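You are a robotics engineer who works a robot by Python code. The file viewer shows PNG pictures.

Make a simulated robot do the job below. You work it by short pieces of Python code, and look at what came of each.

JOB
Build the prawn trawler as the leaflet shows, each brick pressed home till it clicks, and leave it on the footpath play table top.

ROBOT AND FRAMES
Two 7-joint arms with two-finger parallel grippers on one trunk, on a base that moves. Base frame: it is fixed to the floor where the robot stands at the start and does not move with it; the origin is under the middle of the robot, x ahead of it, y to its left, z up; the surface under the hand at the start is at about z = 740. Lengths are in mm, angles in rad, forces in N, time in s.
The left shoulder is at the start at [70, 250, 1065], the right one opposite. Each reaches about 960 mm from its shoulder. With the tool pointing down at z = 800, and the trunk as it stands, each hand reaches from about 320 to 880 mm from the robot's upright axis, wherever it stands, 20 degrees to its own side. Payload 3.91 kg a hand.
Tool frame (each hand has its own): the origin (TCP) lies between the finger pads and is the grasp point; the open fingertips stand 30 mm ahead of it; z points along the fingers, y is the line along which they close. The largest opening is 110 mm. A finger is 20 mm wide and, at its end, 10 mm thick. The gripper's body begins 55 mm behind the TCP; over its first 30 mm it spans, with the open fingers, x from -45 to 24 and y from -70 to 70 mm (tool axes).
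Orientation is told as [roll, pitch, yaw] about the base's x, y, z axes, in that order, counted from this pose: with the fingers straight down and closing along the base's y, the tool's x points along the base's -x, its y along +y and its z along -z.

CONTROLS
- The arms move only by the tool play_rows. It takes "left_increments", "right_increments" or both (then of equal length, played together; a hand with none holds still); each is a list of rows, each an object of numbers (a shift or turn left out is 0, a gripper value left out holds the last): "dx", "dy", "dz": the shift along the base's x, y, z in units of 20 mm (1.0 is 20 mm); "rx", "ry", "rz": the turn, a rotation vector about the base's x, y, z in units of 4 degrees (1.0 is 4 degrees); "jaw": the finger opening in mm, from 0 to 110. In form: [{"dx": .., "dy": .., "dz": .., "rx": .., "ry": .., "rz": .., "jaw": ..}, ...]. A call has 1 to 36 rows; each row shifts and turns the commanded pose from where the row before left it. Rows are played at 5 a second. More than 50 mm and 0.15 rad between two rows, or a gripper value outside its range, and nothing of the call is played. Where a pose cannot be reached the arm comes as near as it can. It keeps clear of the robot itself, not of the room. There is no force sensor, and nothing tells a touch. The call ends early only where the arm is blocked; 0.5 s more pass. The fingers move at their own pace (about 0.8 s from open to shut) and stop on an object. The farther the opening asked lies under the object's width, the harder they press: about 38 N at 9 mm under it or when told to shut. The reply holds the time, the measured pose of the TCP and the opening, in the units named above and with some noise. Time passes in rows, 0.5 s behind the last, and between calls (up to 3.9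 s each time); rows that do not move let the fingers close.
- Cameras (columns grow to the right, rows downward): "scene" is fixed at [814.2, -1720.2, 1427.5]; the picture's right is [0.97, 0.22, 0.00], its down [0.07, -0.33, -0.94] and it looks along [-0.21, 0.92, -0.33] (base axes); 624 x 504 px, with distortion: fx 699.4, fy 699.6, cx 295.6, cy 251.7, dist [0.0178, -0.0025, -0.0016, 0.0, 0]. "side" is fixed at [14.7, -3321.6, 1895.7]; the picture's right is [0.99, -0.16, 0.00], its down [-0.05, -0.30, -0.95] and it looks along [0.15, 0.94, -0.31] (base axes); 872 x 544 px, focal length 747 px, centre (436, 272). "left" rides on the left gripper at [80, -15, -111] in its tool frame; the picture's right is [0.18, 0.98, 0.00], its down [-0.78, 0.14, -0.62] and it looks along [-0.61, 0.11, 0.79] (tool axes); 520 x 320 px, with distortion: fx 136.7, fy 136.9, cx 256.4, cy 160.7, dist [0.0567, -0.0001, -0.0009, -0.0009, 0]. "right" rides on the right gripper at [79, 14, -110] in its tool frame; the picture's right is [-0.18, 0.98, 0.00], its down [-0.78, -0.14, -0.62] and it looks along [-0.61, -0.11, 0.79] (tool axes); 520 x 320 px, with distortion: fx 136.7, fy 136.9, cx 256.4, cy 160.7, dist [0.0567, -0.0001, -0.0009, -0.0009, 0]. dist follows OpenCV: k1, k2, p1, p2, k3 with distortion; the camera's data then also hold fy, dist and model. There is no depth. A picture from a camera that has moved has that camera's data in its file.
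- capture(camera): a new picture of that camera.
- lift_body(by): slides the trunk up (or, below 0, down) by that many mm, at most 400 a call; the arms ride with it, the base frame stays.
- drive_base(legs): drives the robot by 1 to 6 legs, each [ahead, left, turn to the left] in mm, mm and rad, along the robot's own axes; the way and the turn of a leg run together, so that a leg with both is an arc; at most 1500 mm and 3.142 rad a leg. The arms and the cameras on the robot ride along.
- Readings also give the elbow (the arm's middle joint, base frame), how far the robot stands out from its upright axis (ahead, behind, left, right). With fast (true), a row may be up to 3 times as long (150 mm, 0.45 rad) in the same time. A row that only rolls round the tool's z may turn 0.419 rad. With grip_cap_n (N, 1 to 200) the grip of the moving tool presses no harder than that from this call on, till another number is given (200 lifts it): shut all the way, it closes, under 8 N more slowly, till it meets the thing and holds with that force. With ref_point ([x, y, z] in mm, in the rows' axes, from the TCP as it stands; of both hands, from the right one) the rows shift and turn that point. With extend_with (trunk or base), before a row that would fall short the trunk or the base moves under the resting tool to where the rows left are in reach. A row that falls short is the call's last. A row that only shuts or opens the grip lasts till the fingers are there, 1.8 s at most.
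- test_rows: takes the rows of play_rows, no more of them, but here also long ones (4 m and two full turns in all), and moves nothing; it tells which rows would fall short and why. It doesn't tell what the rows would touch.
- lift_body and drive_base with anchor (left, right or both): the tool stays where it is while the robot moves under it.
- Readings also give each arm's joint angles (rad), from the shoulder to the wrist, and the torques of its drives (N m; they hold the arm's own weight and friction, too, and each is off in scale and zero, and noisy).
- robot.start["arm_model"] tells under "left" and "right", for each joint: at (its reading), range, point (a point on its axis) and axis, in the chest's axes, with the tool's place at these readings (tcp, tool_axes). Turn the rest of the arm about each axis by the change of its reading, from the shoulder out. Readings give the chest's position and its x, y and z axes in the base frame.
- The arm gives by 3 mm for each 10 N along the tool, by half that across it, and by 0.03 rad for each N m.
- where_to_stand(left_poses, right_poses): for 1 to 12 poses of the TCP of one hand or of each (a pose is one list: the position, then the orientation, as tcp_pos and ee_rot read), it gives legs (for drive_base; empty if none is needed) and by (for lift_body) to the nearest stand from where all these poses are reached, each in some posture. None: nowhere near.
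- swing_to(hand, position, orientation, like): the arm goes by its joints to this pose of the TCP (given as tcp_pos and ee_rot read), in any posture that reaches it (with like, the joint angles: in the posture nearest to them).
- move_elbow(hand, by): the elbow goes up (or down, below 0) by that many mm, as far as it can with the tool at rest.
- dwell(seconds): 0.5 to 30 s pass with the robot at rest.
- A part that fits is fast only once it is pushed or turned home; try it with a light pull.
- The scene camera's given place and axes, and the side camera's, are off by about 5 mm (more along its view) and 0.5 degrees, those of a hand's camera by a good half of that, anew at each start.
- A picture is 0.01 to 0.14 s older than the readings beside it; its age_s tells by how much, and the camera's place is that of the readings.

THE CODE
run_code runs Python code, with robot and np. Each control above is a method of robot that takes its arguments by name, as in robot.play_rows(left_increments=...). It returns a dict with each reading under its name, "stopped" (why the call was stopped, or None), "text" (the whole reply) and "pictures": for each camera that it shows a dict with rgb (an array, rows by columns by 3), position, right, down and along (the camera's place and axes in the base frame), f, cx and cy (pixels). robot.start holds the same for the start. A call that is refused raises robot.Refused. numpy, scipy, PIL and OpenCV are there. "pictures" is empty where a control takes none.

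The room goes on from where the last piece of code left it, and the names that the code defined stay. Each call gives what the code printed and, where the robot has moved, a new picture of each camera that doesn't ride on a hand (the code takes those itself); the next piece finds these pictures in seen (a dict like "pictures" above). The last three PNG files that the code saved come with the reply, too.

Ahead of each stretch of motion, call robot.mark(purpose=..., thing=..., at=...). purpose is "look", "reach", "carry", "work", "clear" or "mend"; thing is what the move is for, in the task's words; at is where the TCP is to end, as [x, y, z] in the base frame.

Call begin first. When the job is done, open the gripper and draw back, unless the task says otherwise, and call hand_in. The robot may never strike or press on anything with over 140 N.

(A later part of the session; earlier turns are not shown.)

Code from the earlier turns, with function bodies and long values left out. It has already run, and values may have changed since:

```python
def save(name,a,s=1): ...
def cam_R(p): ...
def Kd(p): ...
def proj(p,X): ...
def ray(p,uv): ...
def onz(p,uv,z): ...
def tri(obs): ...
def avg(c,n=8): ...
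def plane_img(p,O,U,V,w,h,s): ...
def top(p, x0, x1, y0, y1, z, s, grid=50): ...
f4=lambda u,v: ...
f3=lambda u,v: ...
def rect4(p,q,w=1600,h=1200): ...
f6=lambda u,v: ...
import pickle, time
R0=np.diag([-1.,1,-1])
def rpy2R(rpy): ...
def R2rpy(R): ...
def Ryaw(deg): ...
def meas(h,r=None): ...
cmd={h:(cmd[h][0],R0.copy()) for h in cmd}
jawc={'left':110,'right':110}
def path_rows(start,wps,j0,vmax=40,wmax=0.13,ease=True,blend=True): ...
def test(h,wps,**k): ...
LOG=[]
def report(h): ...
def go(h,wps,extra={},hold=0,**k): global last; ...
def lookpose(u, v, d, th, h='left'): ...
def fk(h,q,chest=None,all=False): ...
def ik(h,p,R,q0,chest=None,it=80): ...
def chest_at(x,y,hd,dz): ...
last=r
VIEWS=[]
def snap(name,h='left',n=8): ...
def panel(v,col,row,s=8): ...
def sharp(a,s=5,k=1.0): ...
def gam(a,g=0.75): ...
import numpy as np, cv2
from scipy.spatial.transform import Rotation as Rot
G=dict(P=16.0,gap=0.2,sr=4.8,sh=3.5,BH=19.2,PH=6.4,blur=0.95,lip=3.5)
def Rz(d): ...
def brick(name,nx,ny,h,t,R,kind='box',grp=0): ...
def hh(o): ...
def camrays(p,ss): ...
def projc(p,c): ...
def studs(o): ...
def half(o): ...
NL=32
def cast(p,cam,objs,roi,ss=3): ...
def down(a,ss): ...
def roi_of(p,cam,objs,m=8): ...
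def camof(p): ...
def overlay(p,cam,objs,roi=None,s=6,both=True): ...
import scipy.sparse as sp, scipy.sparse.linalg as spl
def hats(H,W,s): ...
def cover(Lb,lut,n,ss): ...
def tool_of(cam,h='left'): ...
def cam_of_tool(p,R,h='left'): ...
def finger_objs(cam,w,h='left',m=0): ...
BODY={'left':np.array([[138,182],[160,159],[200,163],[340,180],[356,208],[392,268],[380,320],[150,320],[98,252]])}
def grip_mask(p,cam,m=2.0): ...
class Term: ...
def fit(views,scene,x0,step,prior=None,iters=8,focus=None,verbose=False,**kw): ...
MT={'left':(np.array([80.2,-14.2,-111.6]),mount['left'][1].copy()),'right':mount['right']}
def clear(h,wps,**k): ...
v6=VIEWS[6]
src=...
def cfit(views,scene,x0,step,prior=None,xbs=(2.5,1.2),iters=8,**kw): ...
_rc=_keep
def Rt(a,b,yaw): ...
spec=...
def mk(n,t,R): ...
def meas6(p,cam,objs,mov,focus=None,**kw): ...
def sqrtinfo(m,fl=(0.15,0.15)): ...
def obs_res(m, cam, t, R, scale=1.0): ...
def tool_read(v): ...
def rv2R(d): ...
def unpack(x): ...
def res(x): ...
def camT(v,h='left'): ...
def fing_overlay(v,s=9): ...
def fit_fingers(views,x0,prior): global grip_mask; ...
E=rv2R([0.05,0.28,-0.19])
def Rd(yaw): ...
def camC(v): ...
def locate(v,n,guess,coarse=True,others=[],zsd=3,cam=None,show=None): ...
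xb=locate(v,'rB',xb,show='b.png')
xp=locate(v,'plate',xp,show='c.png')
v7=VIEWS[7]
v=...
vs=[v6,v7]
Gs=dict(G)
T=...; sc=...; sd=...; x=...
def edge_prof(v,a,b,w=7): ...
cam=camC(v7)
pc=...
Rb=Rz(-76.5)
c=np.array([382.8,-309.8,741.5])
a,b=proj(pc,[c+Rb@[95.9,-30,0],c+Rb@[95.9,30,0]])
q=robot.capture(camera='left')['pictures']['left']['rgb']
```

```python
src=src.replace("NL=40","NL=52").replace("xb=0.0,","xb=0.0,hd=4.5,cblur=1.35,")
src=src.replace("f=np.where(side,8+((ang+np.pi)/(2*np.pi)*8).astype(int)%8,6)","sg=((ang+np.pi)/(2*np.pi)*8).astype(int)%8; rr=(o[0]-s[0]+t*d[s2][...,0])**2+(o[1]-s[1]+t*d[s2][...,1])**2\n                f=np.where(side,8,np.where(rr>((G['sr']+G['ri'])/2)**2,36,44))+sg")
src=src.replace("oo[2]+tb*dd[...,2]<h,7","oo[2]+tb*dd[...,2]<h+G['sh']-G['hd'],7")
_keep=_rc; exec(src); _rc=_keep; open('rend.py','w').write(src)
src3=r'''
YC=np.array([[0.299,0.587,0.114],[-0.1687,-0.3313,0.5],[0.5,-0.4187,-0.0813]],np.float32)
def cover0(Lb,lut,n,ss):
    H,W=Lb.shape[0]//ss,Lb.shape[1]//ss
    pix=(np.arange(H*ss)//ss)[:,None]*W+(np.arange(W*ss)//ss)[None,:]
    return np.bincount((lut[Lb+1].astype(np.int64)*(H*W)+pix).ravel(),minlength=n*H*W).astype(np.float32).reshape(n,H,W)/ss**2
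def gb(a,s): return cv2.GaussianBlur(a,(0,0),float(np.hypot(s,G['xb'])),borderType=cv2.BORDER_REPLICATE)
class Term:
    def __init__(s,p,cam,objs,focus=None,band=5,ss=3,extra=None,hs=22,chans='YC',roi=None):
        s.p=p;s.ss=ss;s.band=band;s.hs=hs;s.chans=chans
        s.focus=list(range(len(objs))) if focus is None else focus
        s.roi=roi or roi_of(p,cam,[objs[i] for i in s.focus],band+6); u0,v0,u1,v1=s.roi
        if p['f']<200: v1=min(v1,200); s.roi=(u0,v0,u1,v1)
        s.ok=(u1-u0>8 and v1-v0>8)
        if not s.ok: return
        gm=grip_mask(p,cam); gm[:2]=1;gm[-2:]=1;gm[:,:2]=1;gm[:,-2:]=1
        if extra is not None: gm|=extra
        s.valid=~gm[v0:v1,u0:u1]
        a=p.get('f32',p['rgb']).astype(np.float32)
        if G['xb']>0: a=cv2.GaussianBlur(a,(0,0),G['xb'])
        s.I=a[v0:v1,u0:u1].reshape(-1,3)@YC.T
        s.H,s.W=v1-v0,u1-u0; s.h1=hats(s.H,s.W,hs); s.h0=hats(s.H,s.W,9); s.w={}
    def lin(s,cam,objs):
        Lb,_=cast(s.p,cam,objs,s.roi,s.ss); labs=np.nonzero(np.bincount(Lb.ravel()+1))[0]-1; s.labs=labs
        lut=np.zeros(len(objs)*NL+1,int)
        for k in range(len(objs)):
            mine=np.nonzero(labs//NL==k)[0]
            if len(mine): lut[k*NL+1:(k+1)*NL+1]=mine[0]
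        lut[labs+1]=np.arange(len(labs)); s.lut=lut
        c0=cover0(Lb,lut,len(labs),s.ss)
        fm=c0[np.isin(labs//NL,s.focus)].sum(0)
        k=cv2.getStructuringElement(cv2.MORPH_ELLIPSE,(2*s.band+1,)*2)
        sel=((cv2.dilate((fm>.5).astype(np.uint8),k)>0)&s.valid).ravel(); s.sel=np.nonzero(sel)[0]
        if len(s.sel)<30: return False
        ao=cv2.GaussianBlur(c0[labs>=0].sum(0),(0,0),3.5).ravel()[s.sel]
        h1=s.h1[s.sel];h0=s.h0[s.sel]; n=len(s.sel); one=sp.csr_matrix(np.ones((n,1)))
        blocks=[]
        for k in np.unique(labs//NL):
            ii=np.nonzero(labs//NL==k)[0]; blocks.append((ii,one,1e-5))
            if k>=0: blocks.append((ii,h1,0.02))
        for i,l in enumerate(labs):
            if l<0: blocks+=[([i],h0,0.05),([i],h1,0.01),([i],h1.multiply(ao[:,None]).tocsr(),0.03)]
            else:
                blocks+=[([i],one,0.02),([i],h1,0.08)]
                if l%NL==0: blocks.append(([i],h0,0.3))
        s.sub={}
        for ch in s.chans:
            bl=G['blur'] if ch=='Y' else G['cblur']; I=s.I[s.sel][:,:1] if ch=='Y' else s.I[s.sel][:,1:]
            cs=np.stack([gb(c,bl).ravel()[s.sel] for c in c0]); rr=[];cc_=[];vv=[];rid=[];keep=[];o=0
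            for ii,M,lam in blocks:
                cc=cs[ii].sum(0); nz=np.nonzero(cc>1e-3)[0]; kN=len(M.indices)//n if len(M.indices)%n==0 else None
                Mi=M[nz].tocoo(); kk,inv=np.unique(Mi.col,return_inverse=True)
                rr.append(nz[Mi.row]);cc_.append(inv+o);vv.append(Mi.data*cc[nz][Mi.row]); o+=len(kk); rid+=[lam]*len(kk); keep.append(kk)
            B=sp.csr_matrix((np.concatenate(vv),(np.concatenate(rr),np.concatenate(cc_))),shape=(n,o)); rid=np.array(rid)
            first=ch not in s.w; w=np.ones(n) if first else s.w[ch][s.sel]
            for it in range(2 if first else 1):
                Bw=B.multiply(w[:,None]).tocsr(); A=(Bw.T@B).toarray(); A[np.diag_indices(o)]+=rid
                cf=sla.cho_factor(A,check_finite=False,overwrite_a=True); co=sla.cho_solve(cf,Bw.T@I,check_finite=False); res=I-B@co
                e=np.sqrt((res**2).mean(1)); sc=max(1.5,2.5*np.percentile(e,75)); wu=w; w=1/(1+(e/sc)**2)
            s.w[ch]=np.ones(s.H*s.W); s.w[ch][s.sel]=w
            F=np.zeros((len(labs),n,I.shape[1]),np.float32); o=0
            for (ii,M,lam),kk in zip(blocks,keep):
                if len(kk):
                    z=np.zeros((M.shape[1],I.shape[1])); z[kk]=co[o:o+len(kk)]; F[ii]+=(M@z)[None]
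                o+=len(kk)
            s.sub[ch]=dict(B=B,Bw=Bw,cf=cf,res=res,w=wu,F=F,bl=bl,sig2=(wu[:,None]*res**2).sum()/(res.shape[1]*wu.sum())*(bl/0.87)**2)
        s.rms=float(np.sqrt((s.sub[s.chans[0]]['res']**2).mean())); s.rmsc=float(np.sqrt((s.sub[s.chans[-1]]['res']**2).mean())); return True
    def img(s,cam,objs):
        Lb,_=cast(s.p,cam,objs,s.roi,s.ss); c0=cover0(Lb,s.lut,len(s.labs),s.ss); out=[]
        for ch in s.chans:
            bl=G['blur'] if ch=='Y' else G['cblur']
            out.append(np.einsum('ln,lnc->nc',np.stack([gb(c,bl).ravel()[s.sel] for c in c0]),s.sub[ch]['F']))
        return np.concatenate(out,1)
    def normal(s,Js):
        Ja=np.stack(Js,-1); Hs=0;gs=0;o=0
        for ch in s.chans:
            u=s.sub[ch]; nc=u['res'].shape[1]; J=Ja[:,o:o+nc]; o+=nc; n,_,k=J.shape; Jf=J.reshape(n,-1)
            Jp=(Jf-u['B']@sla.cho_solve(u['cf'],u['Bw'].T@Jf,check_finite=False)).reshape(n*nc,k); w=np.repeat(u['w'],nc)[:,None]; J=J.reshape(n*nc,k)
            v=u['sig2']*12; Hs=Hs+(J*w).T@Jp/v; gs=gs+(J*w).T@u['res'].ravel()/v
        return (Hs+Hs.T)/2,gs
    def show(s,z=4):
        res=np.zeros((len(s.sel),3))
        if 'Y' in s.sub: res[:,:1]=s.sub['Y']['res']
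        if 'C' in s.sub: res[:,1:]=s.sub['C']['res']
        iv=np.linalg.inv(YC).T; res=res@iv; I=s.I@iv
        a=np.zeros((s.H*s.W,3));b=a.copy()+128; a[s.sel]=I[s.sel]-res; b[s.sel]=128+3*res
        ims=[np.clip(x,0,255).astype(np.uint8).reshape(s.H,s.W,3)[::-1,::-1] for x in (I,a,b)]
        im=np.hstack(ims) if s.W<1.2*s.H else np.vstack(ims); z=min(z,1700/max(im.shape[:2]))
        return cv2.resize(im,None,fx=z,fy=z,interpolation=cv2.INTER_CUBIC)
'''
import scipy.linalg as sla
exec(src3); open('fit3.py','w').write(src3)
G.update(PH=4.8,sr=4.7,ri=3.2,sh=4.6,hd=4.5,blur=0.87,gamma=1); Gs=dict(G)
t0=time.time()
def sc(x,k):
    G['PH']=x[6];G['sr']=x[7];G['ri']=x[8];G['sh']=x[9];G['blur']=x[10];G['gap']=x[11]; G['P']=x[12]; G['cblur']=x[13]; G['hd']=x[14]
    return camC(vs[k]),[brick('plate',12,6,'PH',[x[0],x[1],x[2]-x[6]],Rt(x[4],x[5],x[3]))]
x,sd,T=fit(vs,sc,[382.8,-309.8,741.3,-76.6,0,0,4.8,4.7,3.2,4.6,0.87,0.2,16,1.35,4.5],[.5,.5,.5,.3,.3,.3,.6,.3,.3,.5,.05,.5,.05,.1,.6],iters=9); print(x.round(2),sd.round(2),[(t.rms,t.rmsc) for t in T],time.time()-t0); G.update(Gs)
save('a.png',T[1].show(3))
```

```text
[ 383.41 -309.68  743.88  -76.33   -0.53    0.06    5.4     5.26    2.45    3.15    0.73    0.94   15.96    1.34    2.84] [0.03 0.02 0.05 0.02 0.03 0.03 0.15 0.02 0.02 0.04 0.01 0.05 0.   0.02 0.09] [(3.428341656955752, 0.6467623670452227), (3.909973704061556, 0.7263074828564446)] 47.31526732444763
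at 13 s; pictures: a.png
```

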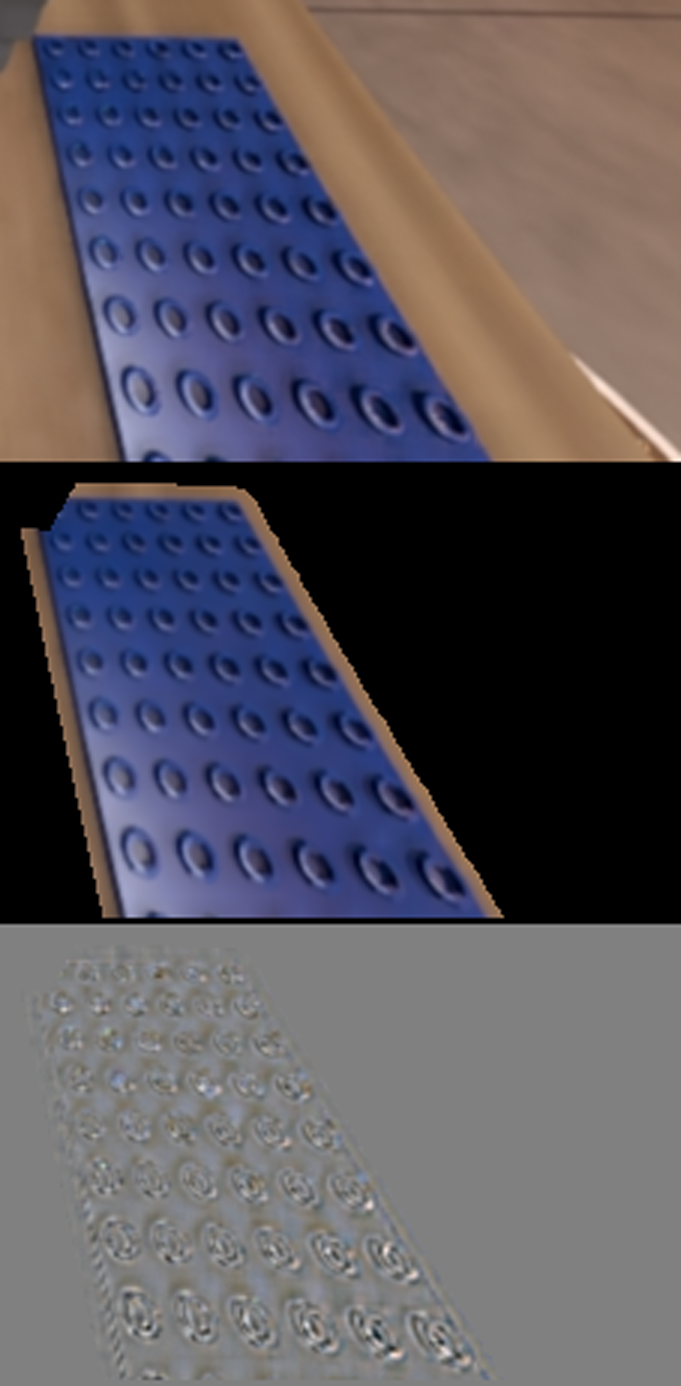

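```python
G.update(PH=4.8,sr=4.8,ri=3.0,sh=4.5,hd=4.0,blur=0.8,cblur=1.34,gap=0.3,P=16.0); Gs=dict(G)
for n,g in [('plate',[382.8,-309.8,741.3,-76.6]),('rB',[503.5,-357.5,753.1,-85.8]),('yB',[552.5,-277,755,13.4])]:
  for ch in ['C','Y']:
    for v in vs:
        hk=spec[n][2]
        def sc(x,k): return camC(v),[mk(n,[x[0],x[1],x[2]-G[hk]],Rz(x[3]))]
        x,sd,T=fit([v],sc,g,[.5,.5,.5,.3 if n=='plate' else 1],iters=9,chans=ch); print(n,ch,v['name'],x.round(2),sd.round(2),round(T[0].rms,2))
S2=avg('scene',16)
save('a.png',cv2.resize(S2['rgb'][285:370,215:335],None,fx=12,fy=12,interpolation=cv2.INTER_LANCZOS4))
```

```text
plate C above rB [ 383.2  -310.24  741.77  -76.69] [0.08 0.07 0.13 0.04] 0.63
plate C pre rB [ 383.25 -310.06  743.73  -76.5 ] [0.08 0.05 0.11 0.04] 0.74
plate Y above rB [ 383.19 -309.88  741.64  -76.56] [0.04 0.03 0.07 0.03] 3.21
plate Y pre rB [ 382.45 -310.02  741.26  -76.38] [0.03 0.02 0.05 0.02] 4.28
rB C above rB [ 503.41 -356.19  753.61  -85.69] [0.11 0.28 0.57 0.25] 0.69
rB C pre rB [ 502.94 -355.86  756.01  -85.79] [0.11 0.21 0.46 0.26] 1.0
rB Y above rB [ 503.46 -357.4   751.54  -85.91] [0.16 0.17 0.35 0.29] 2.64
rB Y pre rB [ 503.39 -356.67  753.94  -85.4 ] [0.11 0.18 0.32 0.2 ] 3.12
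yB C above rB [ 552.44 -277.28  756.5    11.73] [0.18 0.08 0.52 0.55] 0.79
yB C pre rB [ 552.29 -276.7   756.11   13.37] [0.13 0.06 0.32 0.28] 0.67
yB Y above rB [ 552.77 -277.29  756.43   13.53] [0.13 0.09 0.34 0.28] 2.89
yB Y pre rB [ 551.82 -276.78  756.76   13.52] [0.09 0.05 0.18 0.15] 2.82
at 13 s; pictures: a.png
```

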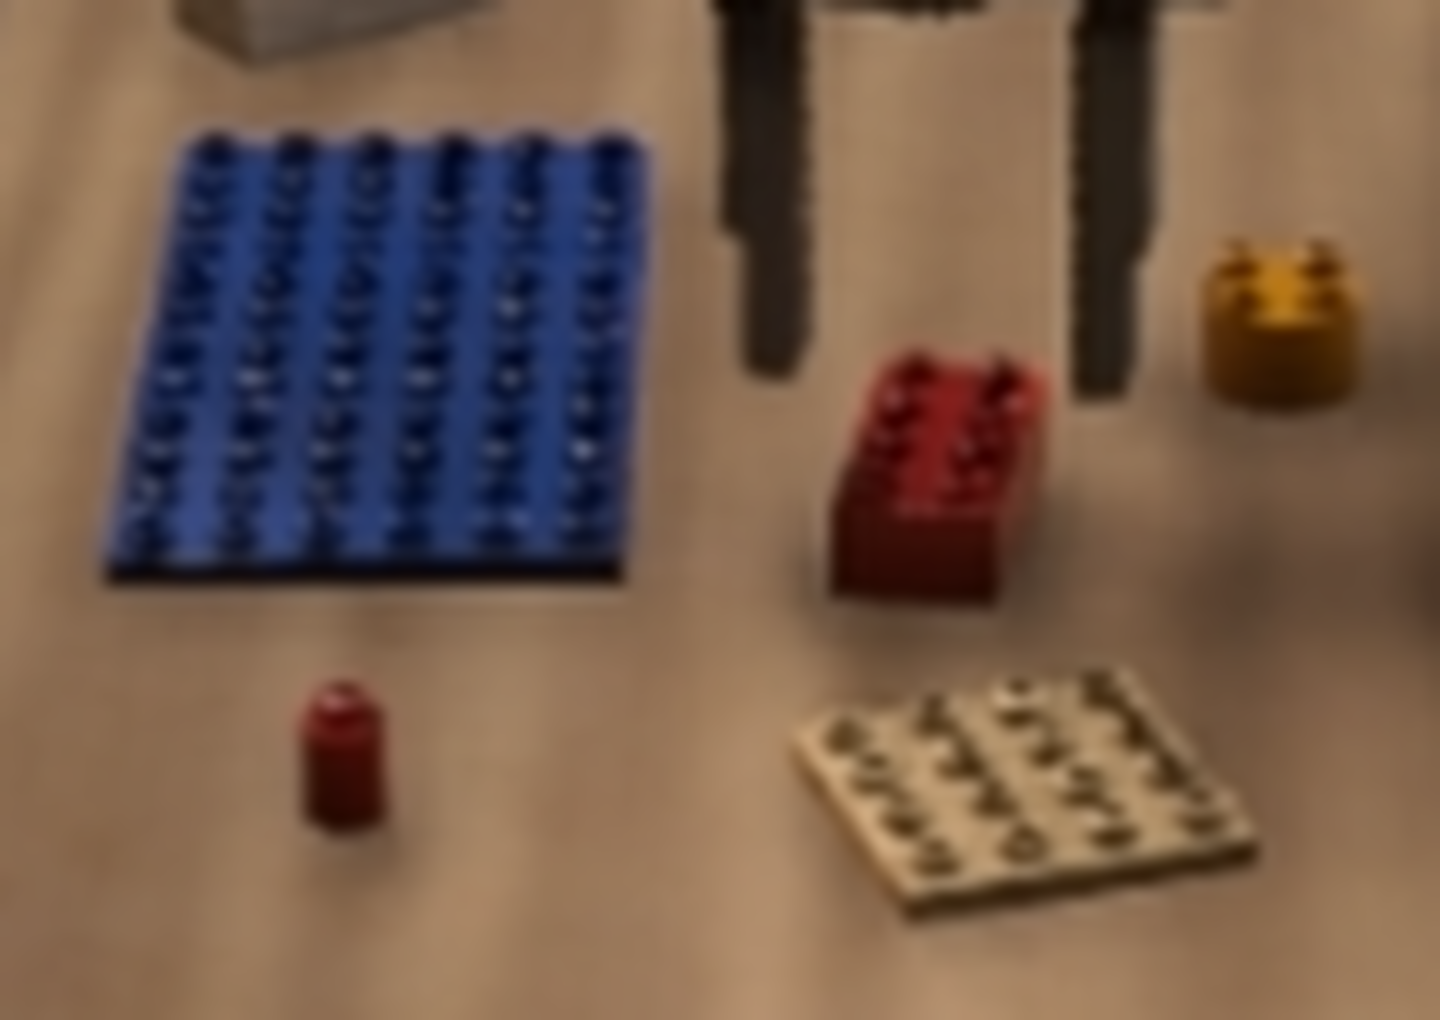

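```python
ZT=737.5
def grip(h,w,extra={}):
    global last
    r=robot.play_rows(**{h+'_increments':[{'jaw':float(w)}]},**extra); last=r; jawc[h]=w
    LOG.append((h,cmd[h],{k:v for k,v in r.items() if k!='pictures'})); report(h); return r
robot.mark(purpose='reach',thing='red 2x4 brick',at=[503,-356,777])
go('left',[(np.array([503.2,-356.2,777.]),Rd(-85.7),None)],vmax=16)
grip('left',18)
v=snap('grip rB')
save('a.png',v['rgb'][:200,100:420][::-1,::-1],5)
for ch in ['C','Y','YC']:
    def sc(x,k): return camC(v),[mk('rB',x[:3],Rz(x[3]))]
    x,sd,T=fit([v],sc,[503.2,-356.2,ZT,-85.7],[.5,.5,.5,1],iters=9,chans=ch); print(ch,x.round(2),sd.round(2),round(T[0].rms,2))
save('b.png',T[0].show(6))
```

```text
left t 14.4 pos [ 502.7 -354.8  777.4] err [-0.5  1.4  0.4] rot err deg [-0.    0.22 -0.15] w 49.7 stopped None
left t 15.2 pos [ 502.1 -354.3  776.6] err [-1.1  1.9 -0.4] rot err deg [ 0.05  0.34 -0.15] w 30.3 stopped None
view 8 grip rB mount [  80.5  -16.7 -111. ]
C [ 504.36 -356.72  734.17  -85.35] [0.24 0.28 0.59 0.46] 1.32
Y [ 503.6  -356.09  736.24  -85.79] [0.13 0.15 0.26 0.24] 3.56
YC [ 503.79 -356.32  735.58  -85.82] [0.12 0.15 0.27 0.22] 3.52
at 15 s; pictures: scene, side, a.png, b.png
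```

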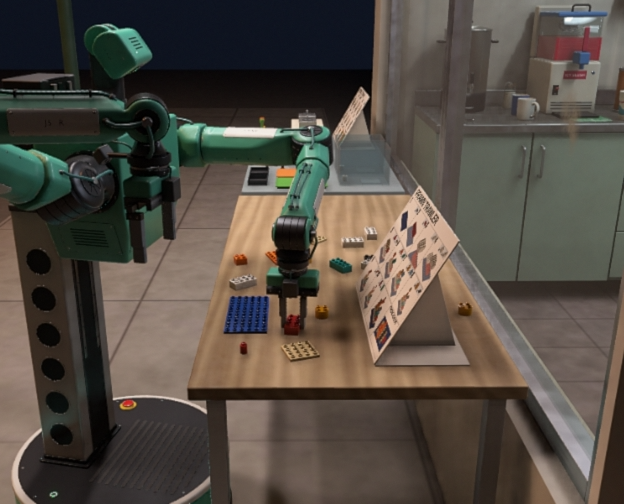

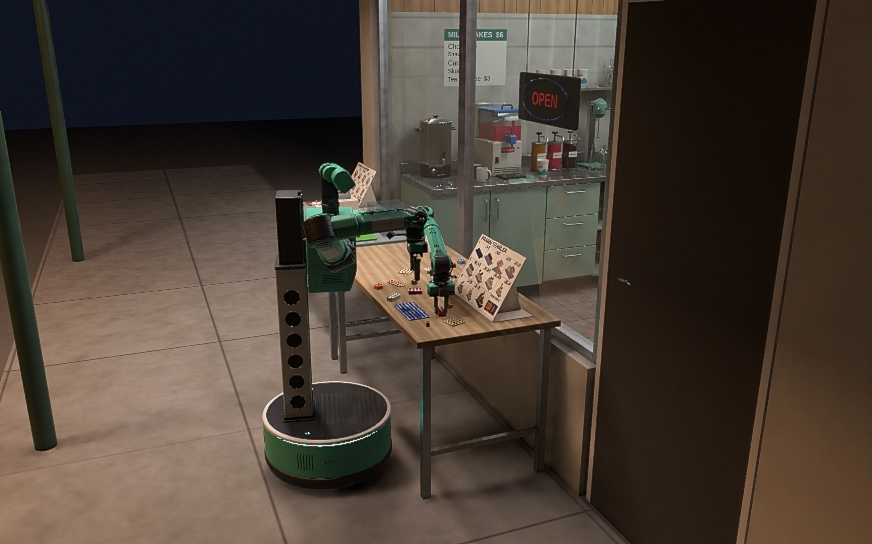

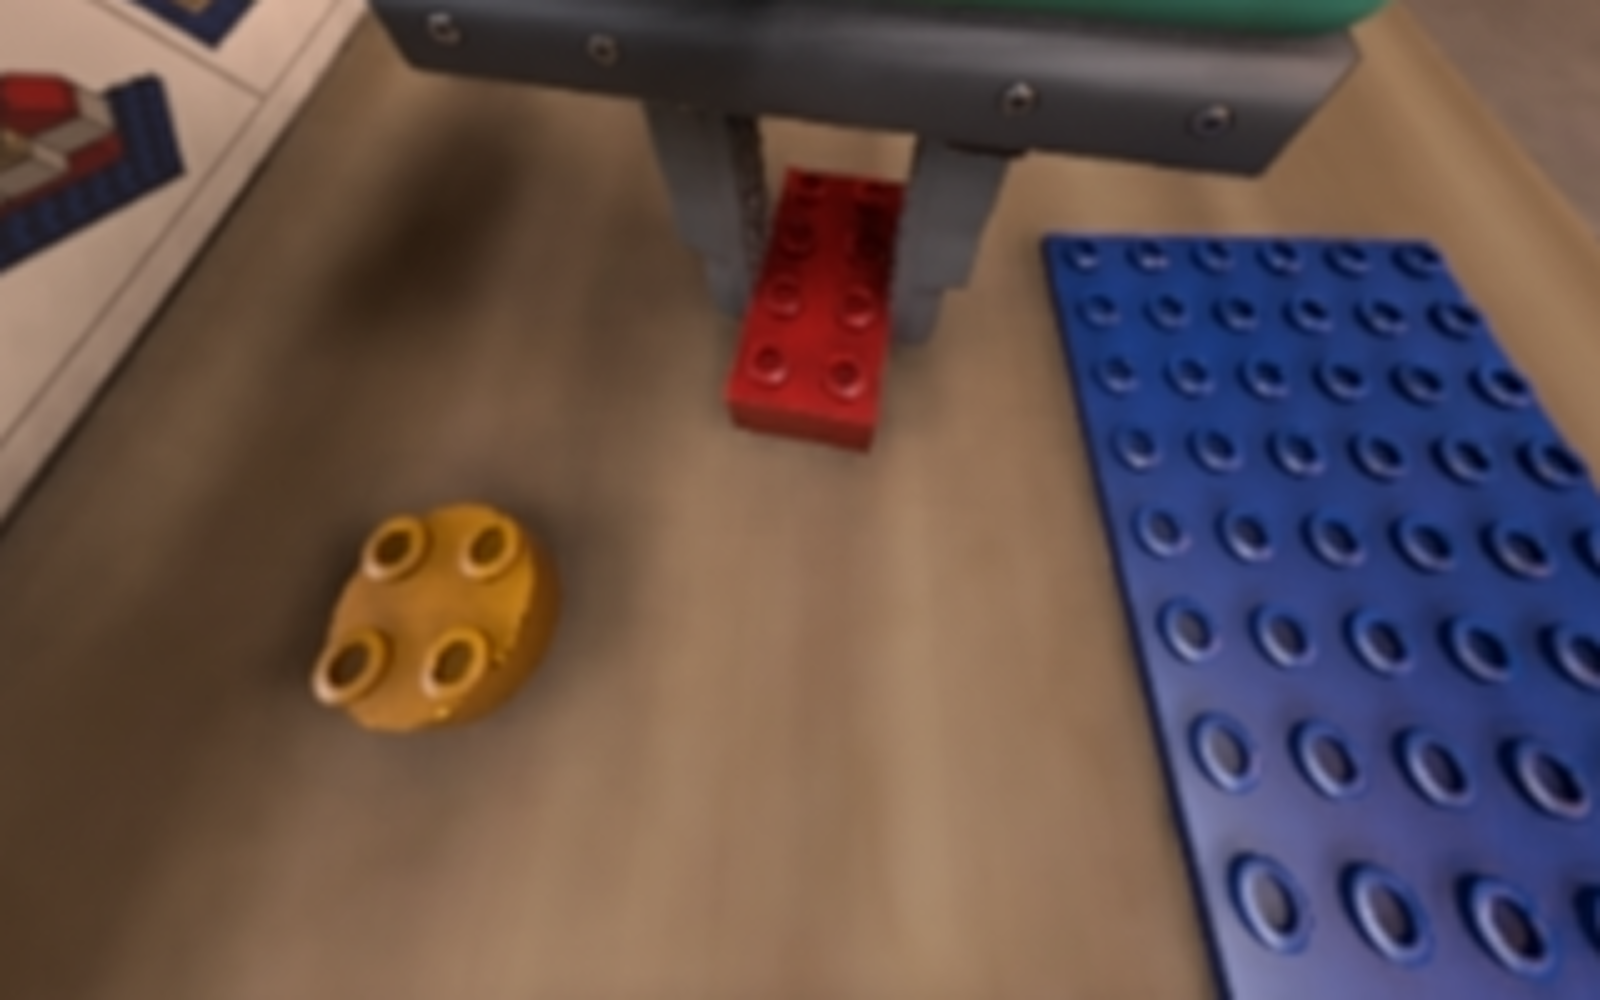

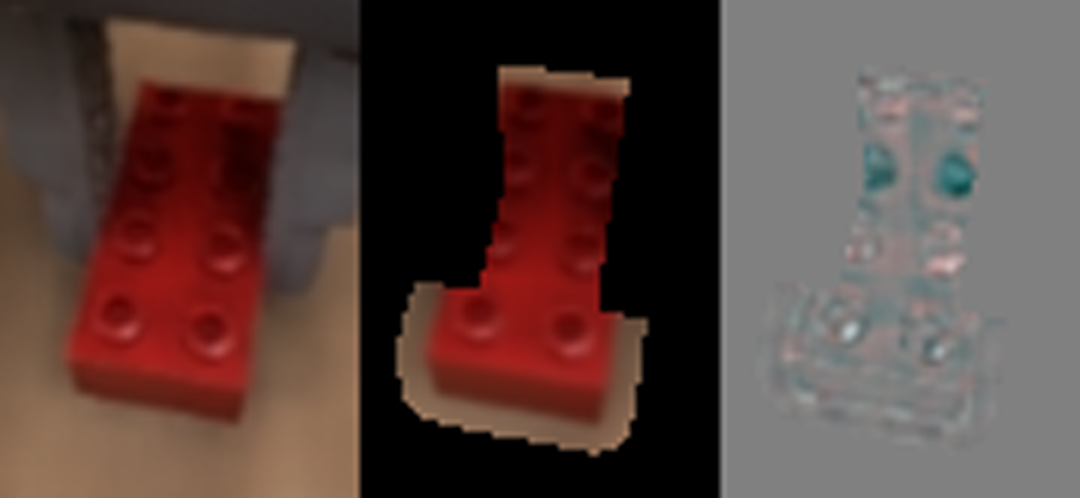

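```python
PH=4.8;BH=19.2
# target: centre in studs (i,j), bottom height over the table, yaw in the plate's frame
zz=PH
TGT=dict(rB=(8,3,zz,0),rA=(4,3,zz,0))
zz+=BH; TGT.update(wD=(2,3,zz,90),wB=(4,3,zz,90),wA=(6,3,zz,90),wC=(8,3,zz,90),w22=(10,3,zz,0))
zz+=BH; TGT.update(tanA=(3,3,zz,0),tanB=(7,3,zz,0),sl=(10,3,zz,0))
zz+=PH; TGT.update(o22=(2,3,zz,0),teal=(7,3,zz,90),yA=(4,3,zz,0),lb=(7,3,zz+BH,0),yB=(4,3,zz+BH,0),yC=(4,3,zz+2*BH,0),blk=(7,3,zz+2*BH,90),op=(4,3,zz+3*BH,90),r1=(3.5,5.5,zz+3*BH+PH,0),g1=(3.5,0.5,zz+3*BH+PH,0))
PLACED=[]
def mpose(M): return np.array(M[:3],float),Rt(*(M[4:6] if len(M)>4 else (0,0)),M[3])
def tpose(n,M):
    t,R=mpose(M); i,j,z,yw=TGT[n]; return t+R@[(i-6)*16,(j-3)*16,z],R@Rz(yw)
def model(M,names=None):
    return [mk('plate',*mpose(M))]+[mk(n,*tpose(n,M)) for n in (PLACED if names is None else names)]
FLIP=np.diag([1,-1,-1.])
def fingers(cam,w,h='left'):
    p,R=tool_of(cam,h); out=[]
    for s in(-1,1):
        out.append(brick('f',19,9,90,p+R@[0,s*(w/2+4.5),30],R@FLIP,'plain'))
        out.append(brick('f',19,5,70,p+R@[0,s*(w/2+11.4),6],R@FLIP,'plain'))
    return out
def grip_mask(p,cam,m=1.5):
    h=p.get('hand','left'); H,W=p['rgb'].shape[:2]; mk_=np.zeros((H,W),np.uint8)
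    if p['f']>200: return mk_>0
    if h in BODY: cv2.fillPoly(mk_,[BODY[h]],1)
    w=p['state'][h+'_width'] if 'state' in p else 110
    pt,R=tool_of(cam,h); fo=[]
    for s in(-1,1):
        if p.get('held'): fo+=[brick('f',22,6,90,pt+R@[0,s*(w/2+8),31.5],R@FLIP,'plain'),brick('f',22,10,70,pt+R@[0,s*(w/2+11.4),8],R@FLIP,'plain')]
        else: fo+=[brick('f',22,12,90,pt+R@[0,s*(w/2+5),31.5],R@FLIP,'plain'),brick('f',22,17,70,pt+R@[0,s*(w/2+7.5),8],R@FLIP,'plain')]
    Lb,_=cast(p,cam,fo,(0,0,W,H),1); mk_[Lb>=0]=1
    return cv2.dilate(mk_,np.ones((3,3),np.uint8))>0
def toolC(v): return v['cmd'][0],E@v['cmd'][1]
def hpose(h,tool):
    # h: bottom centre in the tool frame, yaw, pitch, roll (deg); yaw 0 = the part's x along the hand's forward line
    p,R=tool; return p+R@np.array(h[:3]),R@R0@Rt(h[5],h[4],h[3])
def fit_held(n,views,h0,prior,env=None,show=None,**kw):
    for v in views: v['held']=True
    def sc(x,k):
        v=views[k]; cam=camC(v)
        return cam,[mk(n,*hpose(x,toolC(v)))]+fingers(cam,v['state']['left_width'])+((env[k] or []) if env else [])
    rad=max(spec[n][:2])*8
    x,sd,T=fit(views,sc,h0,[.4,.4,.5,35/rad,45/rad,45/rad],prior=prior,focus=[0],iters=9,**kw)
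    print('held',n,x.round(2),'sd',sd.round(2),[round(t.rms,1) for t in T])
    if show: save(show,T[-1].show(6))
    return x
def fit_model(v,M0,prior,held=None,show=None,cam=None,coarse=False,**kw):
    cam=cam or camC(v); ex=[]
    if held: v['held']=True; ex=[mk(held[0],*hpose(held[1],tool_of(cam)))]+fingers(cam,v['state']['left_width'])
    sc=lambda x,k:(cam,model(x)+ex)
    x,sd,T=cfit([v],sc,M0,[.4,.4,.5,.25,.3,.3][:len(M0)],prior=prior[:len(M0)],focus=list(range(len(PLACED)+1)),iters=7,xbs=(2,) if coarse else (),**kw)
    print('model',x.round(2),'sd',sd.round(2),round(T[0].rms,1))
    if show: save(show,T[0].show(4))
    return x
def tool_for(n,h,M,dz=0,sym=0):
    t,R=tpose(n,M); R=R@Rz(sym)
    Rt_=R@(R0@Rt(h[5],h[4],h[3])).T
    return t+[0,0,dz]-Rt_@np.array(h[:3]),E.T@Rt_
vg=VIEWS[8]
h=fit_held('rB',[vg],[0,0,777-ZT,0,0,0],[3,3,.1,2,.1,.1],show='c.png')
M=fit_model(vg,[383,-310,ZT,-76.5],[3,3,3,2],held=('rB',h))
M[2]=ZT
p,R=tool_for('rB',h,M,9.0); print(p,np.degrees(R2rpy(R)))
robot.mark(purpose='carry',thing='red 2x4 brick',at=(p-[0,0,9]).round().tolist())
p0,Rn=cmd['left']
go('left',[(p0+[0,0,22],Rn,None,20),(p+[10,0,14],R,None,35),(p,R,None,14)])
vh=snap('hover rB')
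save('a.png',vh['rgb'][:200,100:420][::-1,::-1],5)
M2=fit_model(vh,M,[3,3,3,2],held=('rB',h),show='b.png')
```

```text
held rB [ 0.58  0.24 39.62 -0.33 -0.01 -0.01] sd [0.09 0.09 0.09 0.18 0.09 0.1 ] [3.6]
model [ 383.65 -309.31  738.39  -76.69] sd [0.02 0.01 0.03 0.01] 3.7
[ 390.91293854 -341.0826489   790.92406667] [  0.2726392   -0.1065322  -76.17054173]
left t 16.9 pos [ 389.9 -338.   790.5] err [-1.   3.1 -0.4] rot err deg [-0.06 -0.03 -0.26] w 30.3 stopped None
view 9 hover rB mount [  79.2  -16.5 -111.8]
model [ 383.62 -309.22  737.27  -76.48] sd [0.02 0.02 0.05 0.02] 3.6
at 17 s; pictures: scene, side, c.png, a.png, b.png
```

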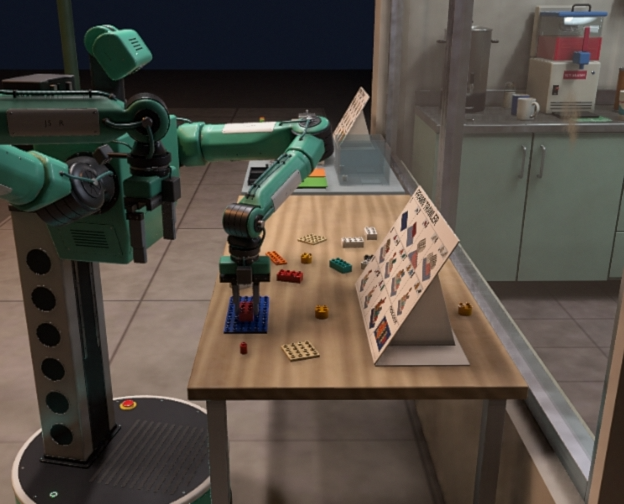

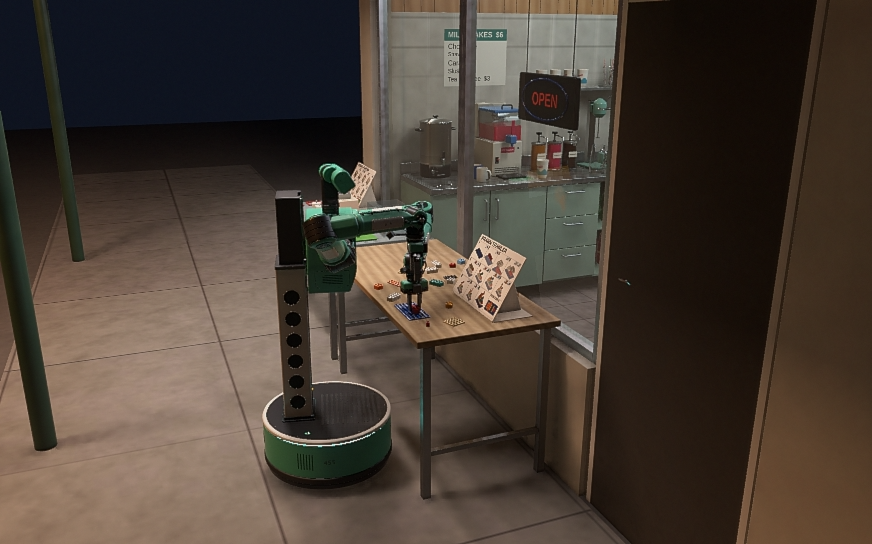

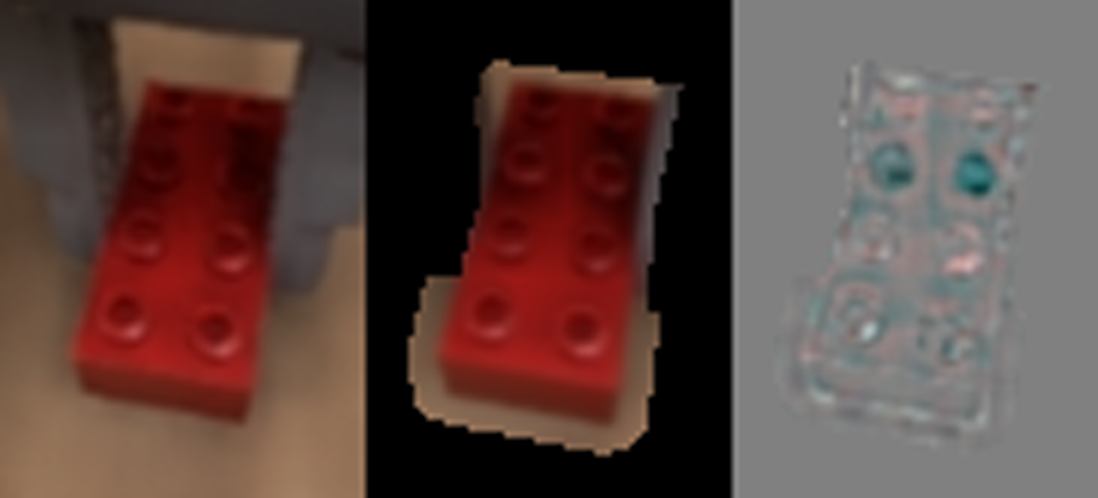

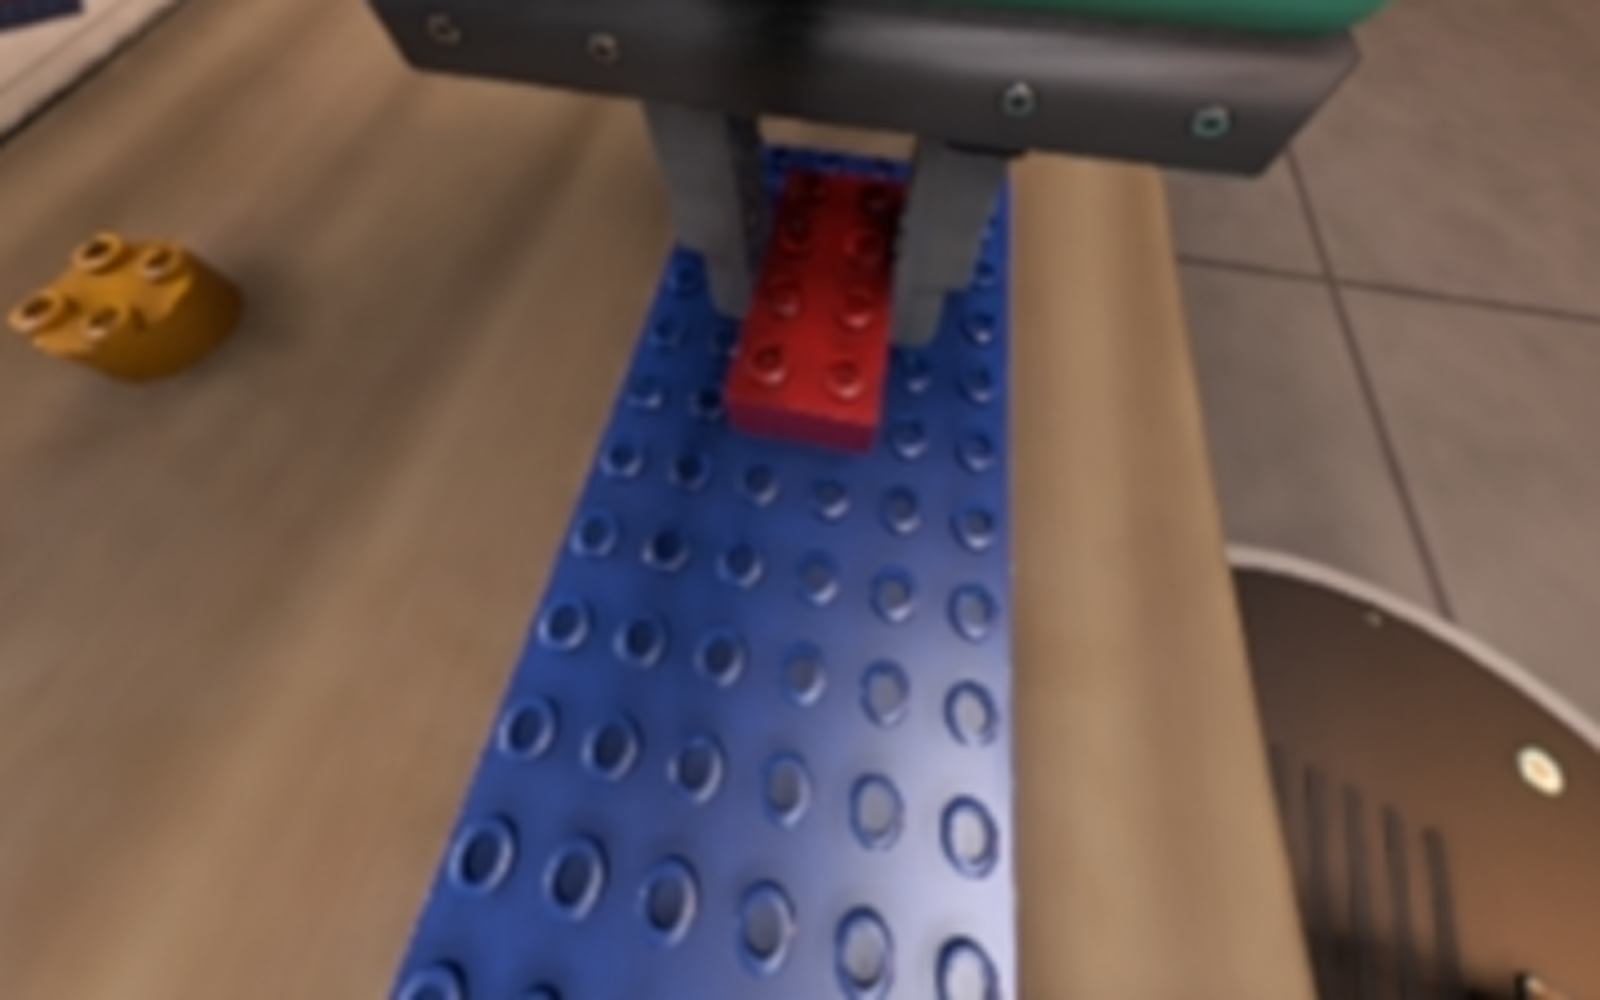

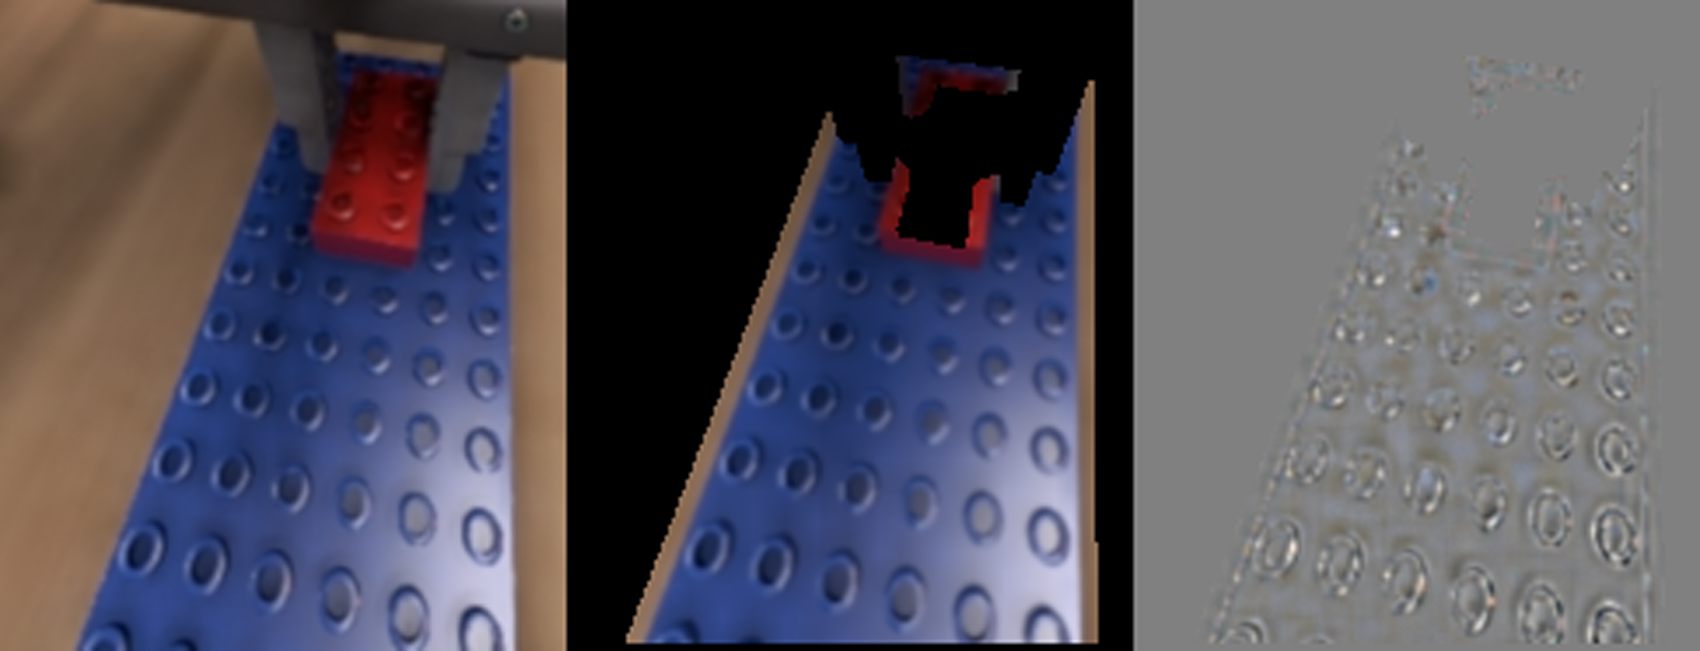

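```python
h=fit_held('rB',[vg,vh],h,[3,3,.1,2,.1,.1],env=[None,model(M2)])
h_free=fit_held('rB',[vh],h,[3,3,3,2,2,2],env=[model(M2)])
M=M2.copy()
p,R=tool_for('rB',h,M,0); print('shift',(p-cmd['left'][0]).round(2),np.degrees(Rot.from_matrix(R@cmd['left'][1].T).as_rotvec()).round(2))
robot.mark(purpose='work',thing='red 2x4 brick',at=p.round().tolist())
go('left',[(p+[0,0,6],R,None,4),(p+[0,0,-2],R,None,4)])
def seat_check(n,h,M,name='press',show=None,refit=True):
    v=snap(name); st=v['state']
    h2=fit_held(n,[v],h,[2,2,1.5,2,2,1],env=[model(M)]) if refit else h
    Mx=fit_model(v,np.r_[M[:4],0,0],[3,3,8,2,2,2],held=(n,h2),show=show,coarse=True)
    for hx in ([h,h2] if refit else [h]):
        t,R=hpose(hx,toolC(v)); tt,RR=tpose(n,Mx); Rm=mpose(Mx)[1]
        e=np.degrees(Rot.from_matrix(Rm.T@R@RR.T@Rm).as_rotvec()); e[2]=(e[2]+45)%90-45
        print('  part off its seat (i,j,up)',(Rm.T@(t-tt)).round(2),'deg',e.round(2))
    print('  torques',st['left_joint torques'])
    return v,h2,Mx
print(vh['state']['left_joint torques'])
v,h2,Mx=seat_check('rB',h,M)
save('a.png',v['rgb'][:200,100:420][::-1,::-1],5)
```

```text
held rB [ 0.62  0.22 39.75 -0.25 -0.03  0.02] sd [0.07 0.07 0.08 0.13 0.09 0.1 ] [3.6, 2.6]
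held rB [ 0.56  0.81 39.77  0.31 -0.51  1.25] sd [0.17 0.18 0.24 0.17 0.29 0.45] [2.6]
shift [ 0.14  0.08 -9.1 ] [0.01 0.04 0.12]
left t 17.9 pos [ 389.5 -337.9  784.4] err [-1.6  3.1  4.6] rot err deg [ 0.09 -0.03 -0.04] w 30.3 stopped None
[25.22, 0.88, 14.69, -0.18, 0.19, -0.17, 0.09]
view 10 press mount [  78.   -14.8 -112.2]
held rB [ 1.04  0.66 39.9   0.19  0.37  0.84] sd [0.15 0.19 0.24 0.19 0.3  0.46] [2.7]
model [ 383.6  -309.11  732.04  -76.33   -0.27    0.02] sd [0.02 0.02 0.06 0.02 0.05 0.05] 3.6
  part off its seat (i,j,up) [ 0.14 -0.1   3.08] deg [ 0.09  0.25 -0.15]
  part off its seat (i,j,up) [-0.29  0.34  2.94] deg [0.91 0.65 0.28]
  torques [18.48, -0.18, 7.54, -0.21, -0.15, -0.04, 0.08]
at 18 s; pictures: scene, side, a.png
```

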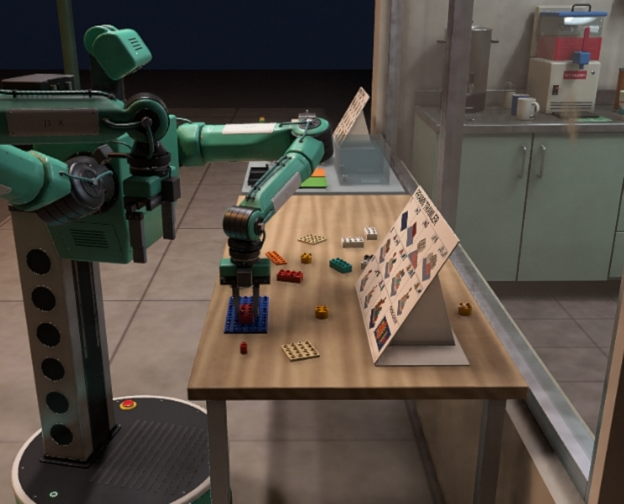

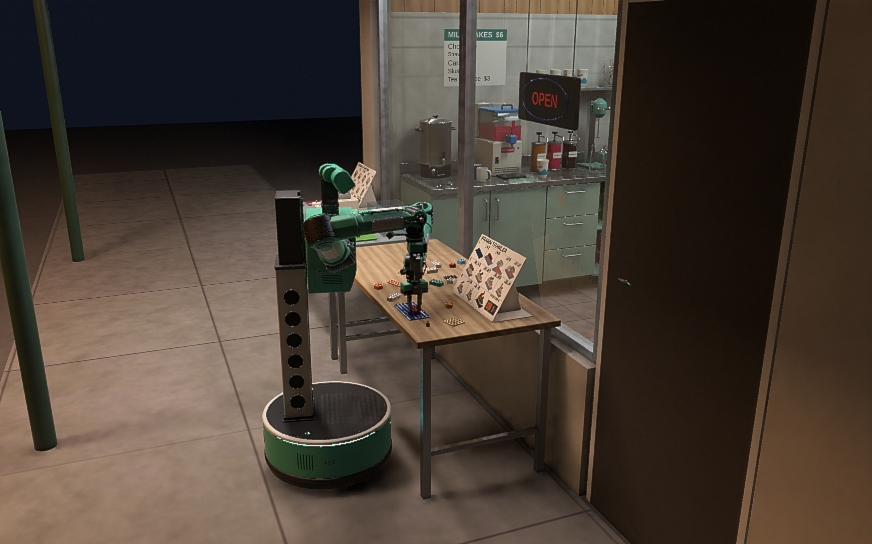

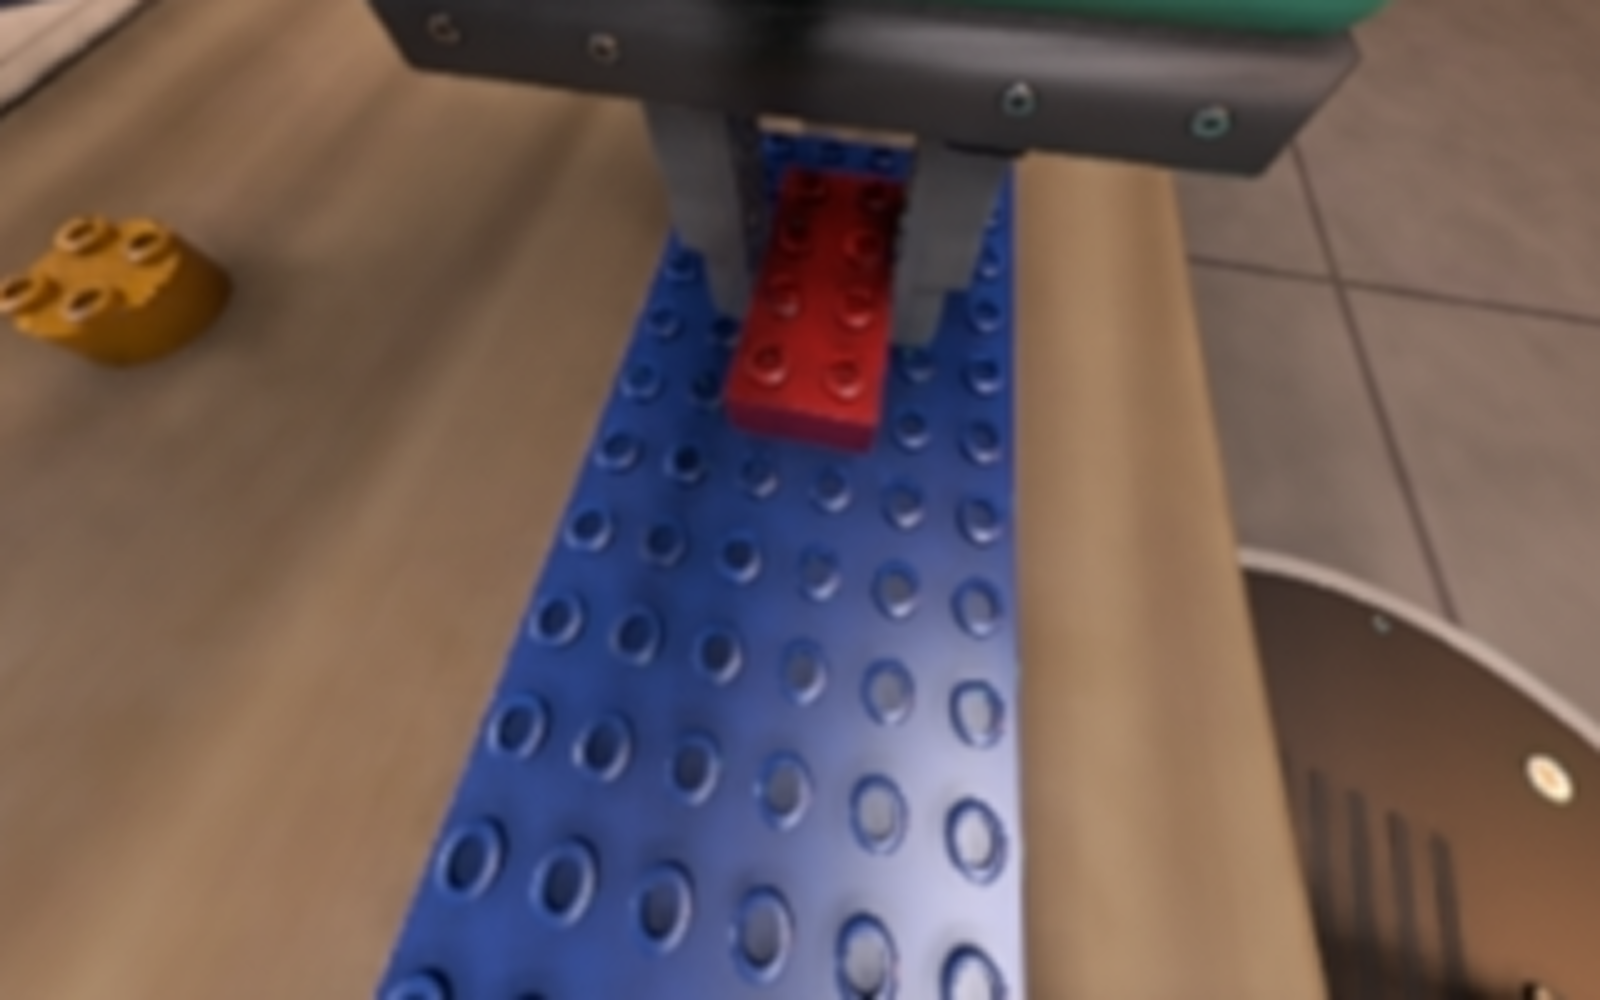

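```python
go('left',[(p+[0,0,-8],R,None,3)])
v,h2,Mx=seat_check('rB',h,M)
save('a.png',v['rgb'][:200,100:420][::-1,::-1],5)
```

```text
left t 18.7 pos [ 389.2 -338.6  783.2] err [-1.9  2.4  9.4] rot err deg [ 0.09 -0.03 -0.04] w 30.3 stopped None
view 11 press mount [  79.7  -15.9 -110.7]
held rB [ 2.56  0.27 37.24  0.09  1.29  0.2 ] sd [0.14 0.19 0.21 0.19 0.26 0.46] [2.8]
model [ 383.55 -309.09  729.05  -76.35   -0.37   -0.29] sd [0.02 0.02 0.05 0.02 0.05 0.05] 3.4
  part off its seat (i,j,up) [ 0.18 -0.02 -0.02] deg [-0.19  0.43 -0.13]
  part off its seat (i,j,up) [-1.75  0.04  2.51] deg [-0.01  1.75  0.2 ]
  torques [18.02, -0.49, 5.86, -0.39, -0.26, 0.14, 0.23]
at 19 s; pictures: scene, side, a.png
```

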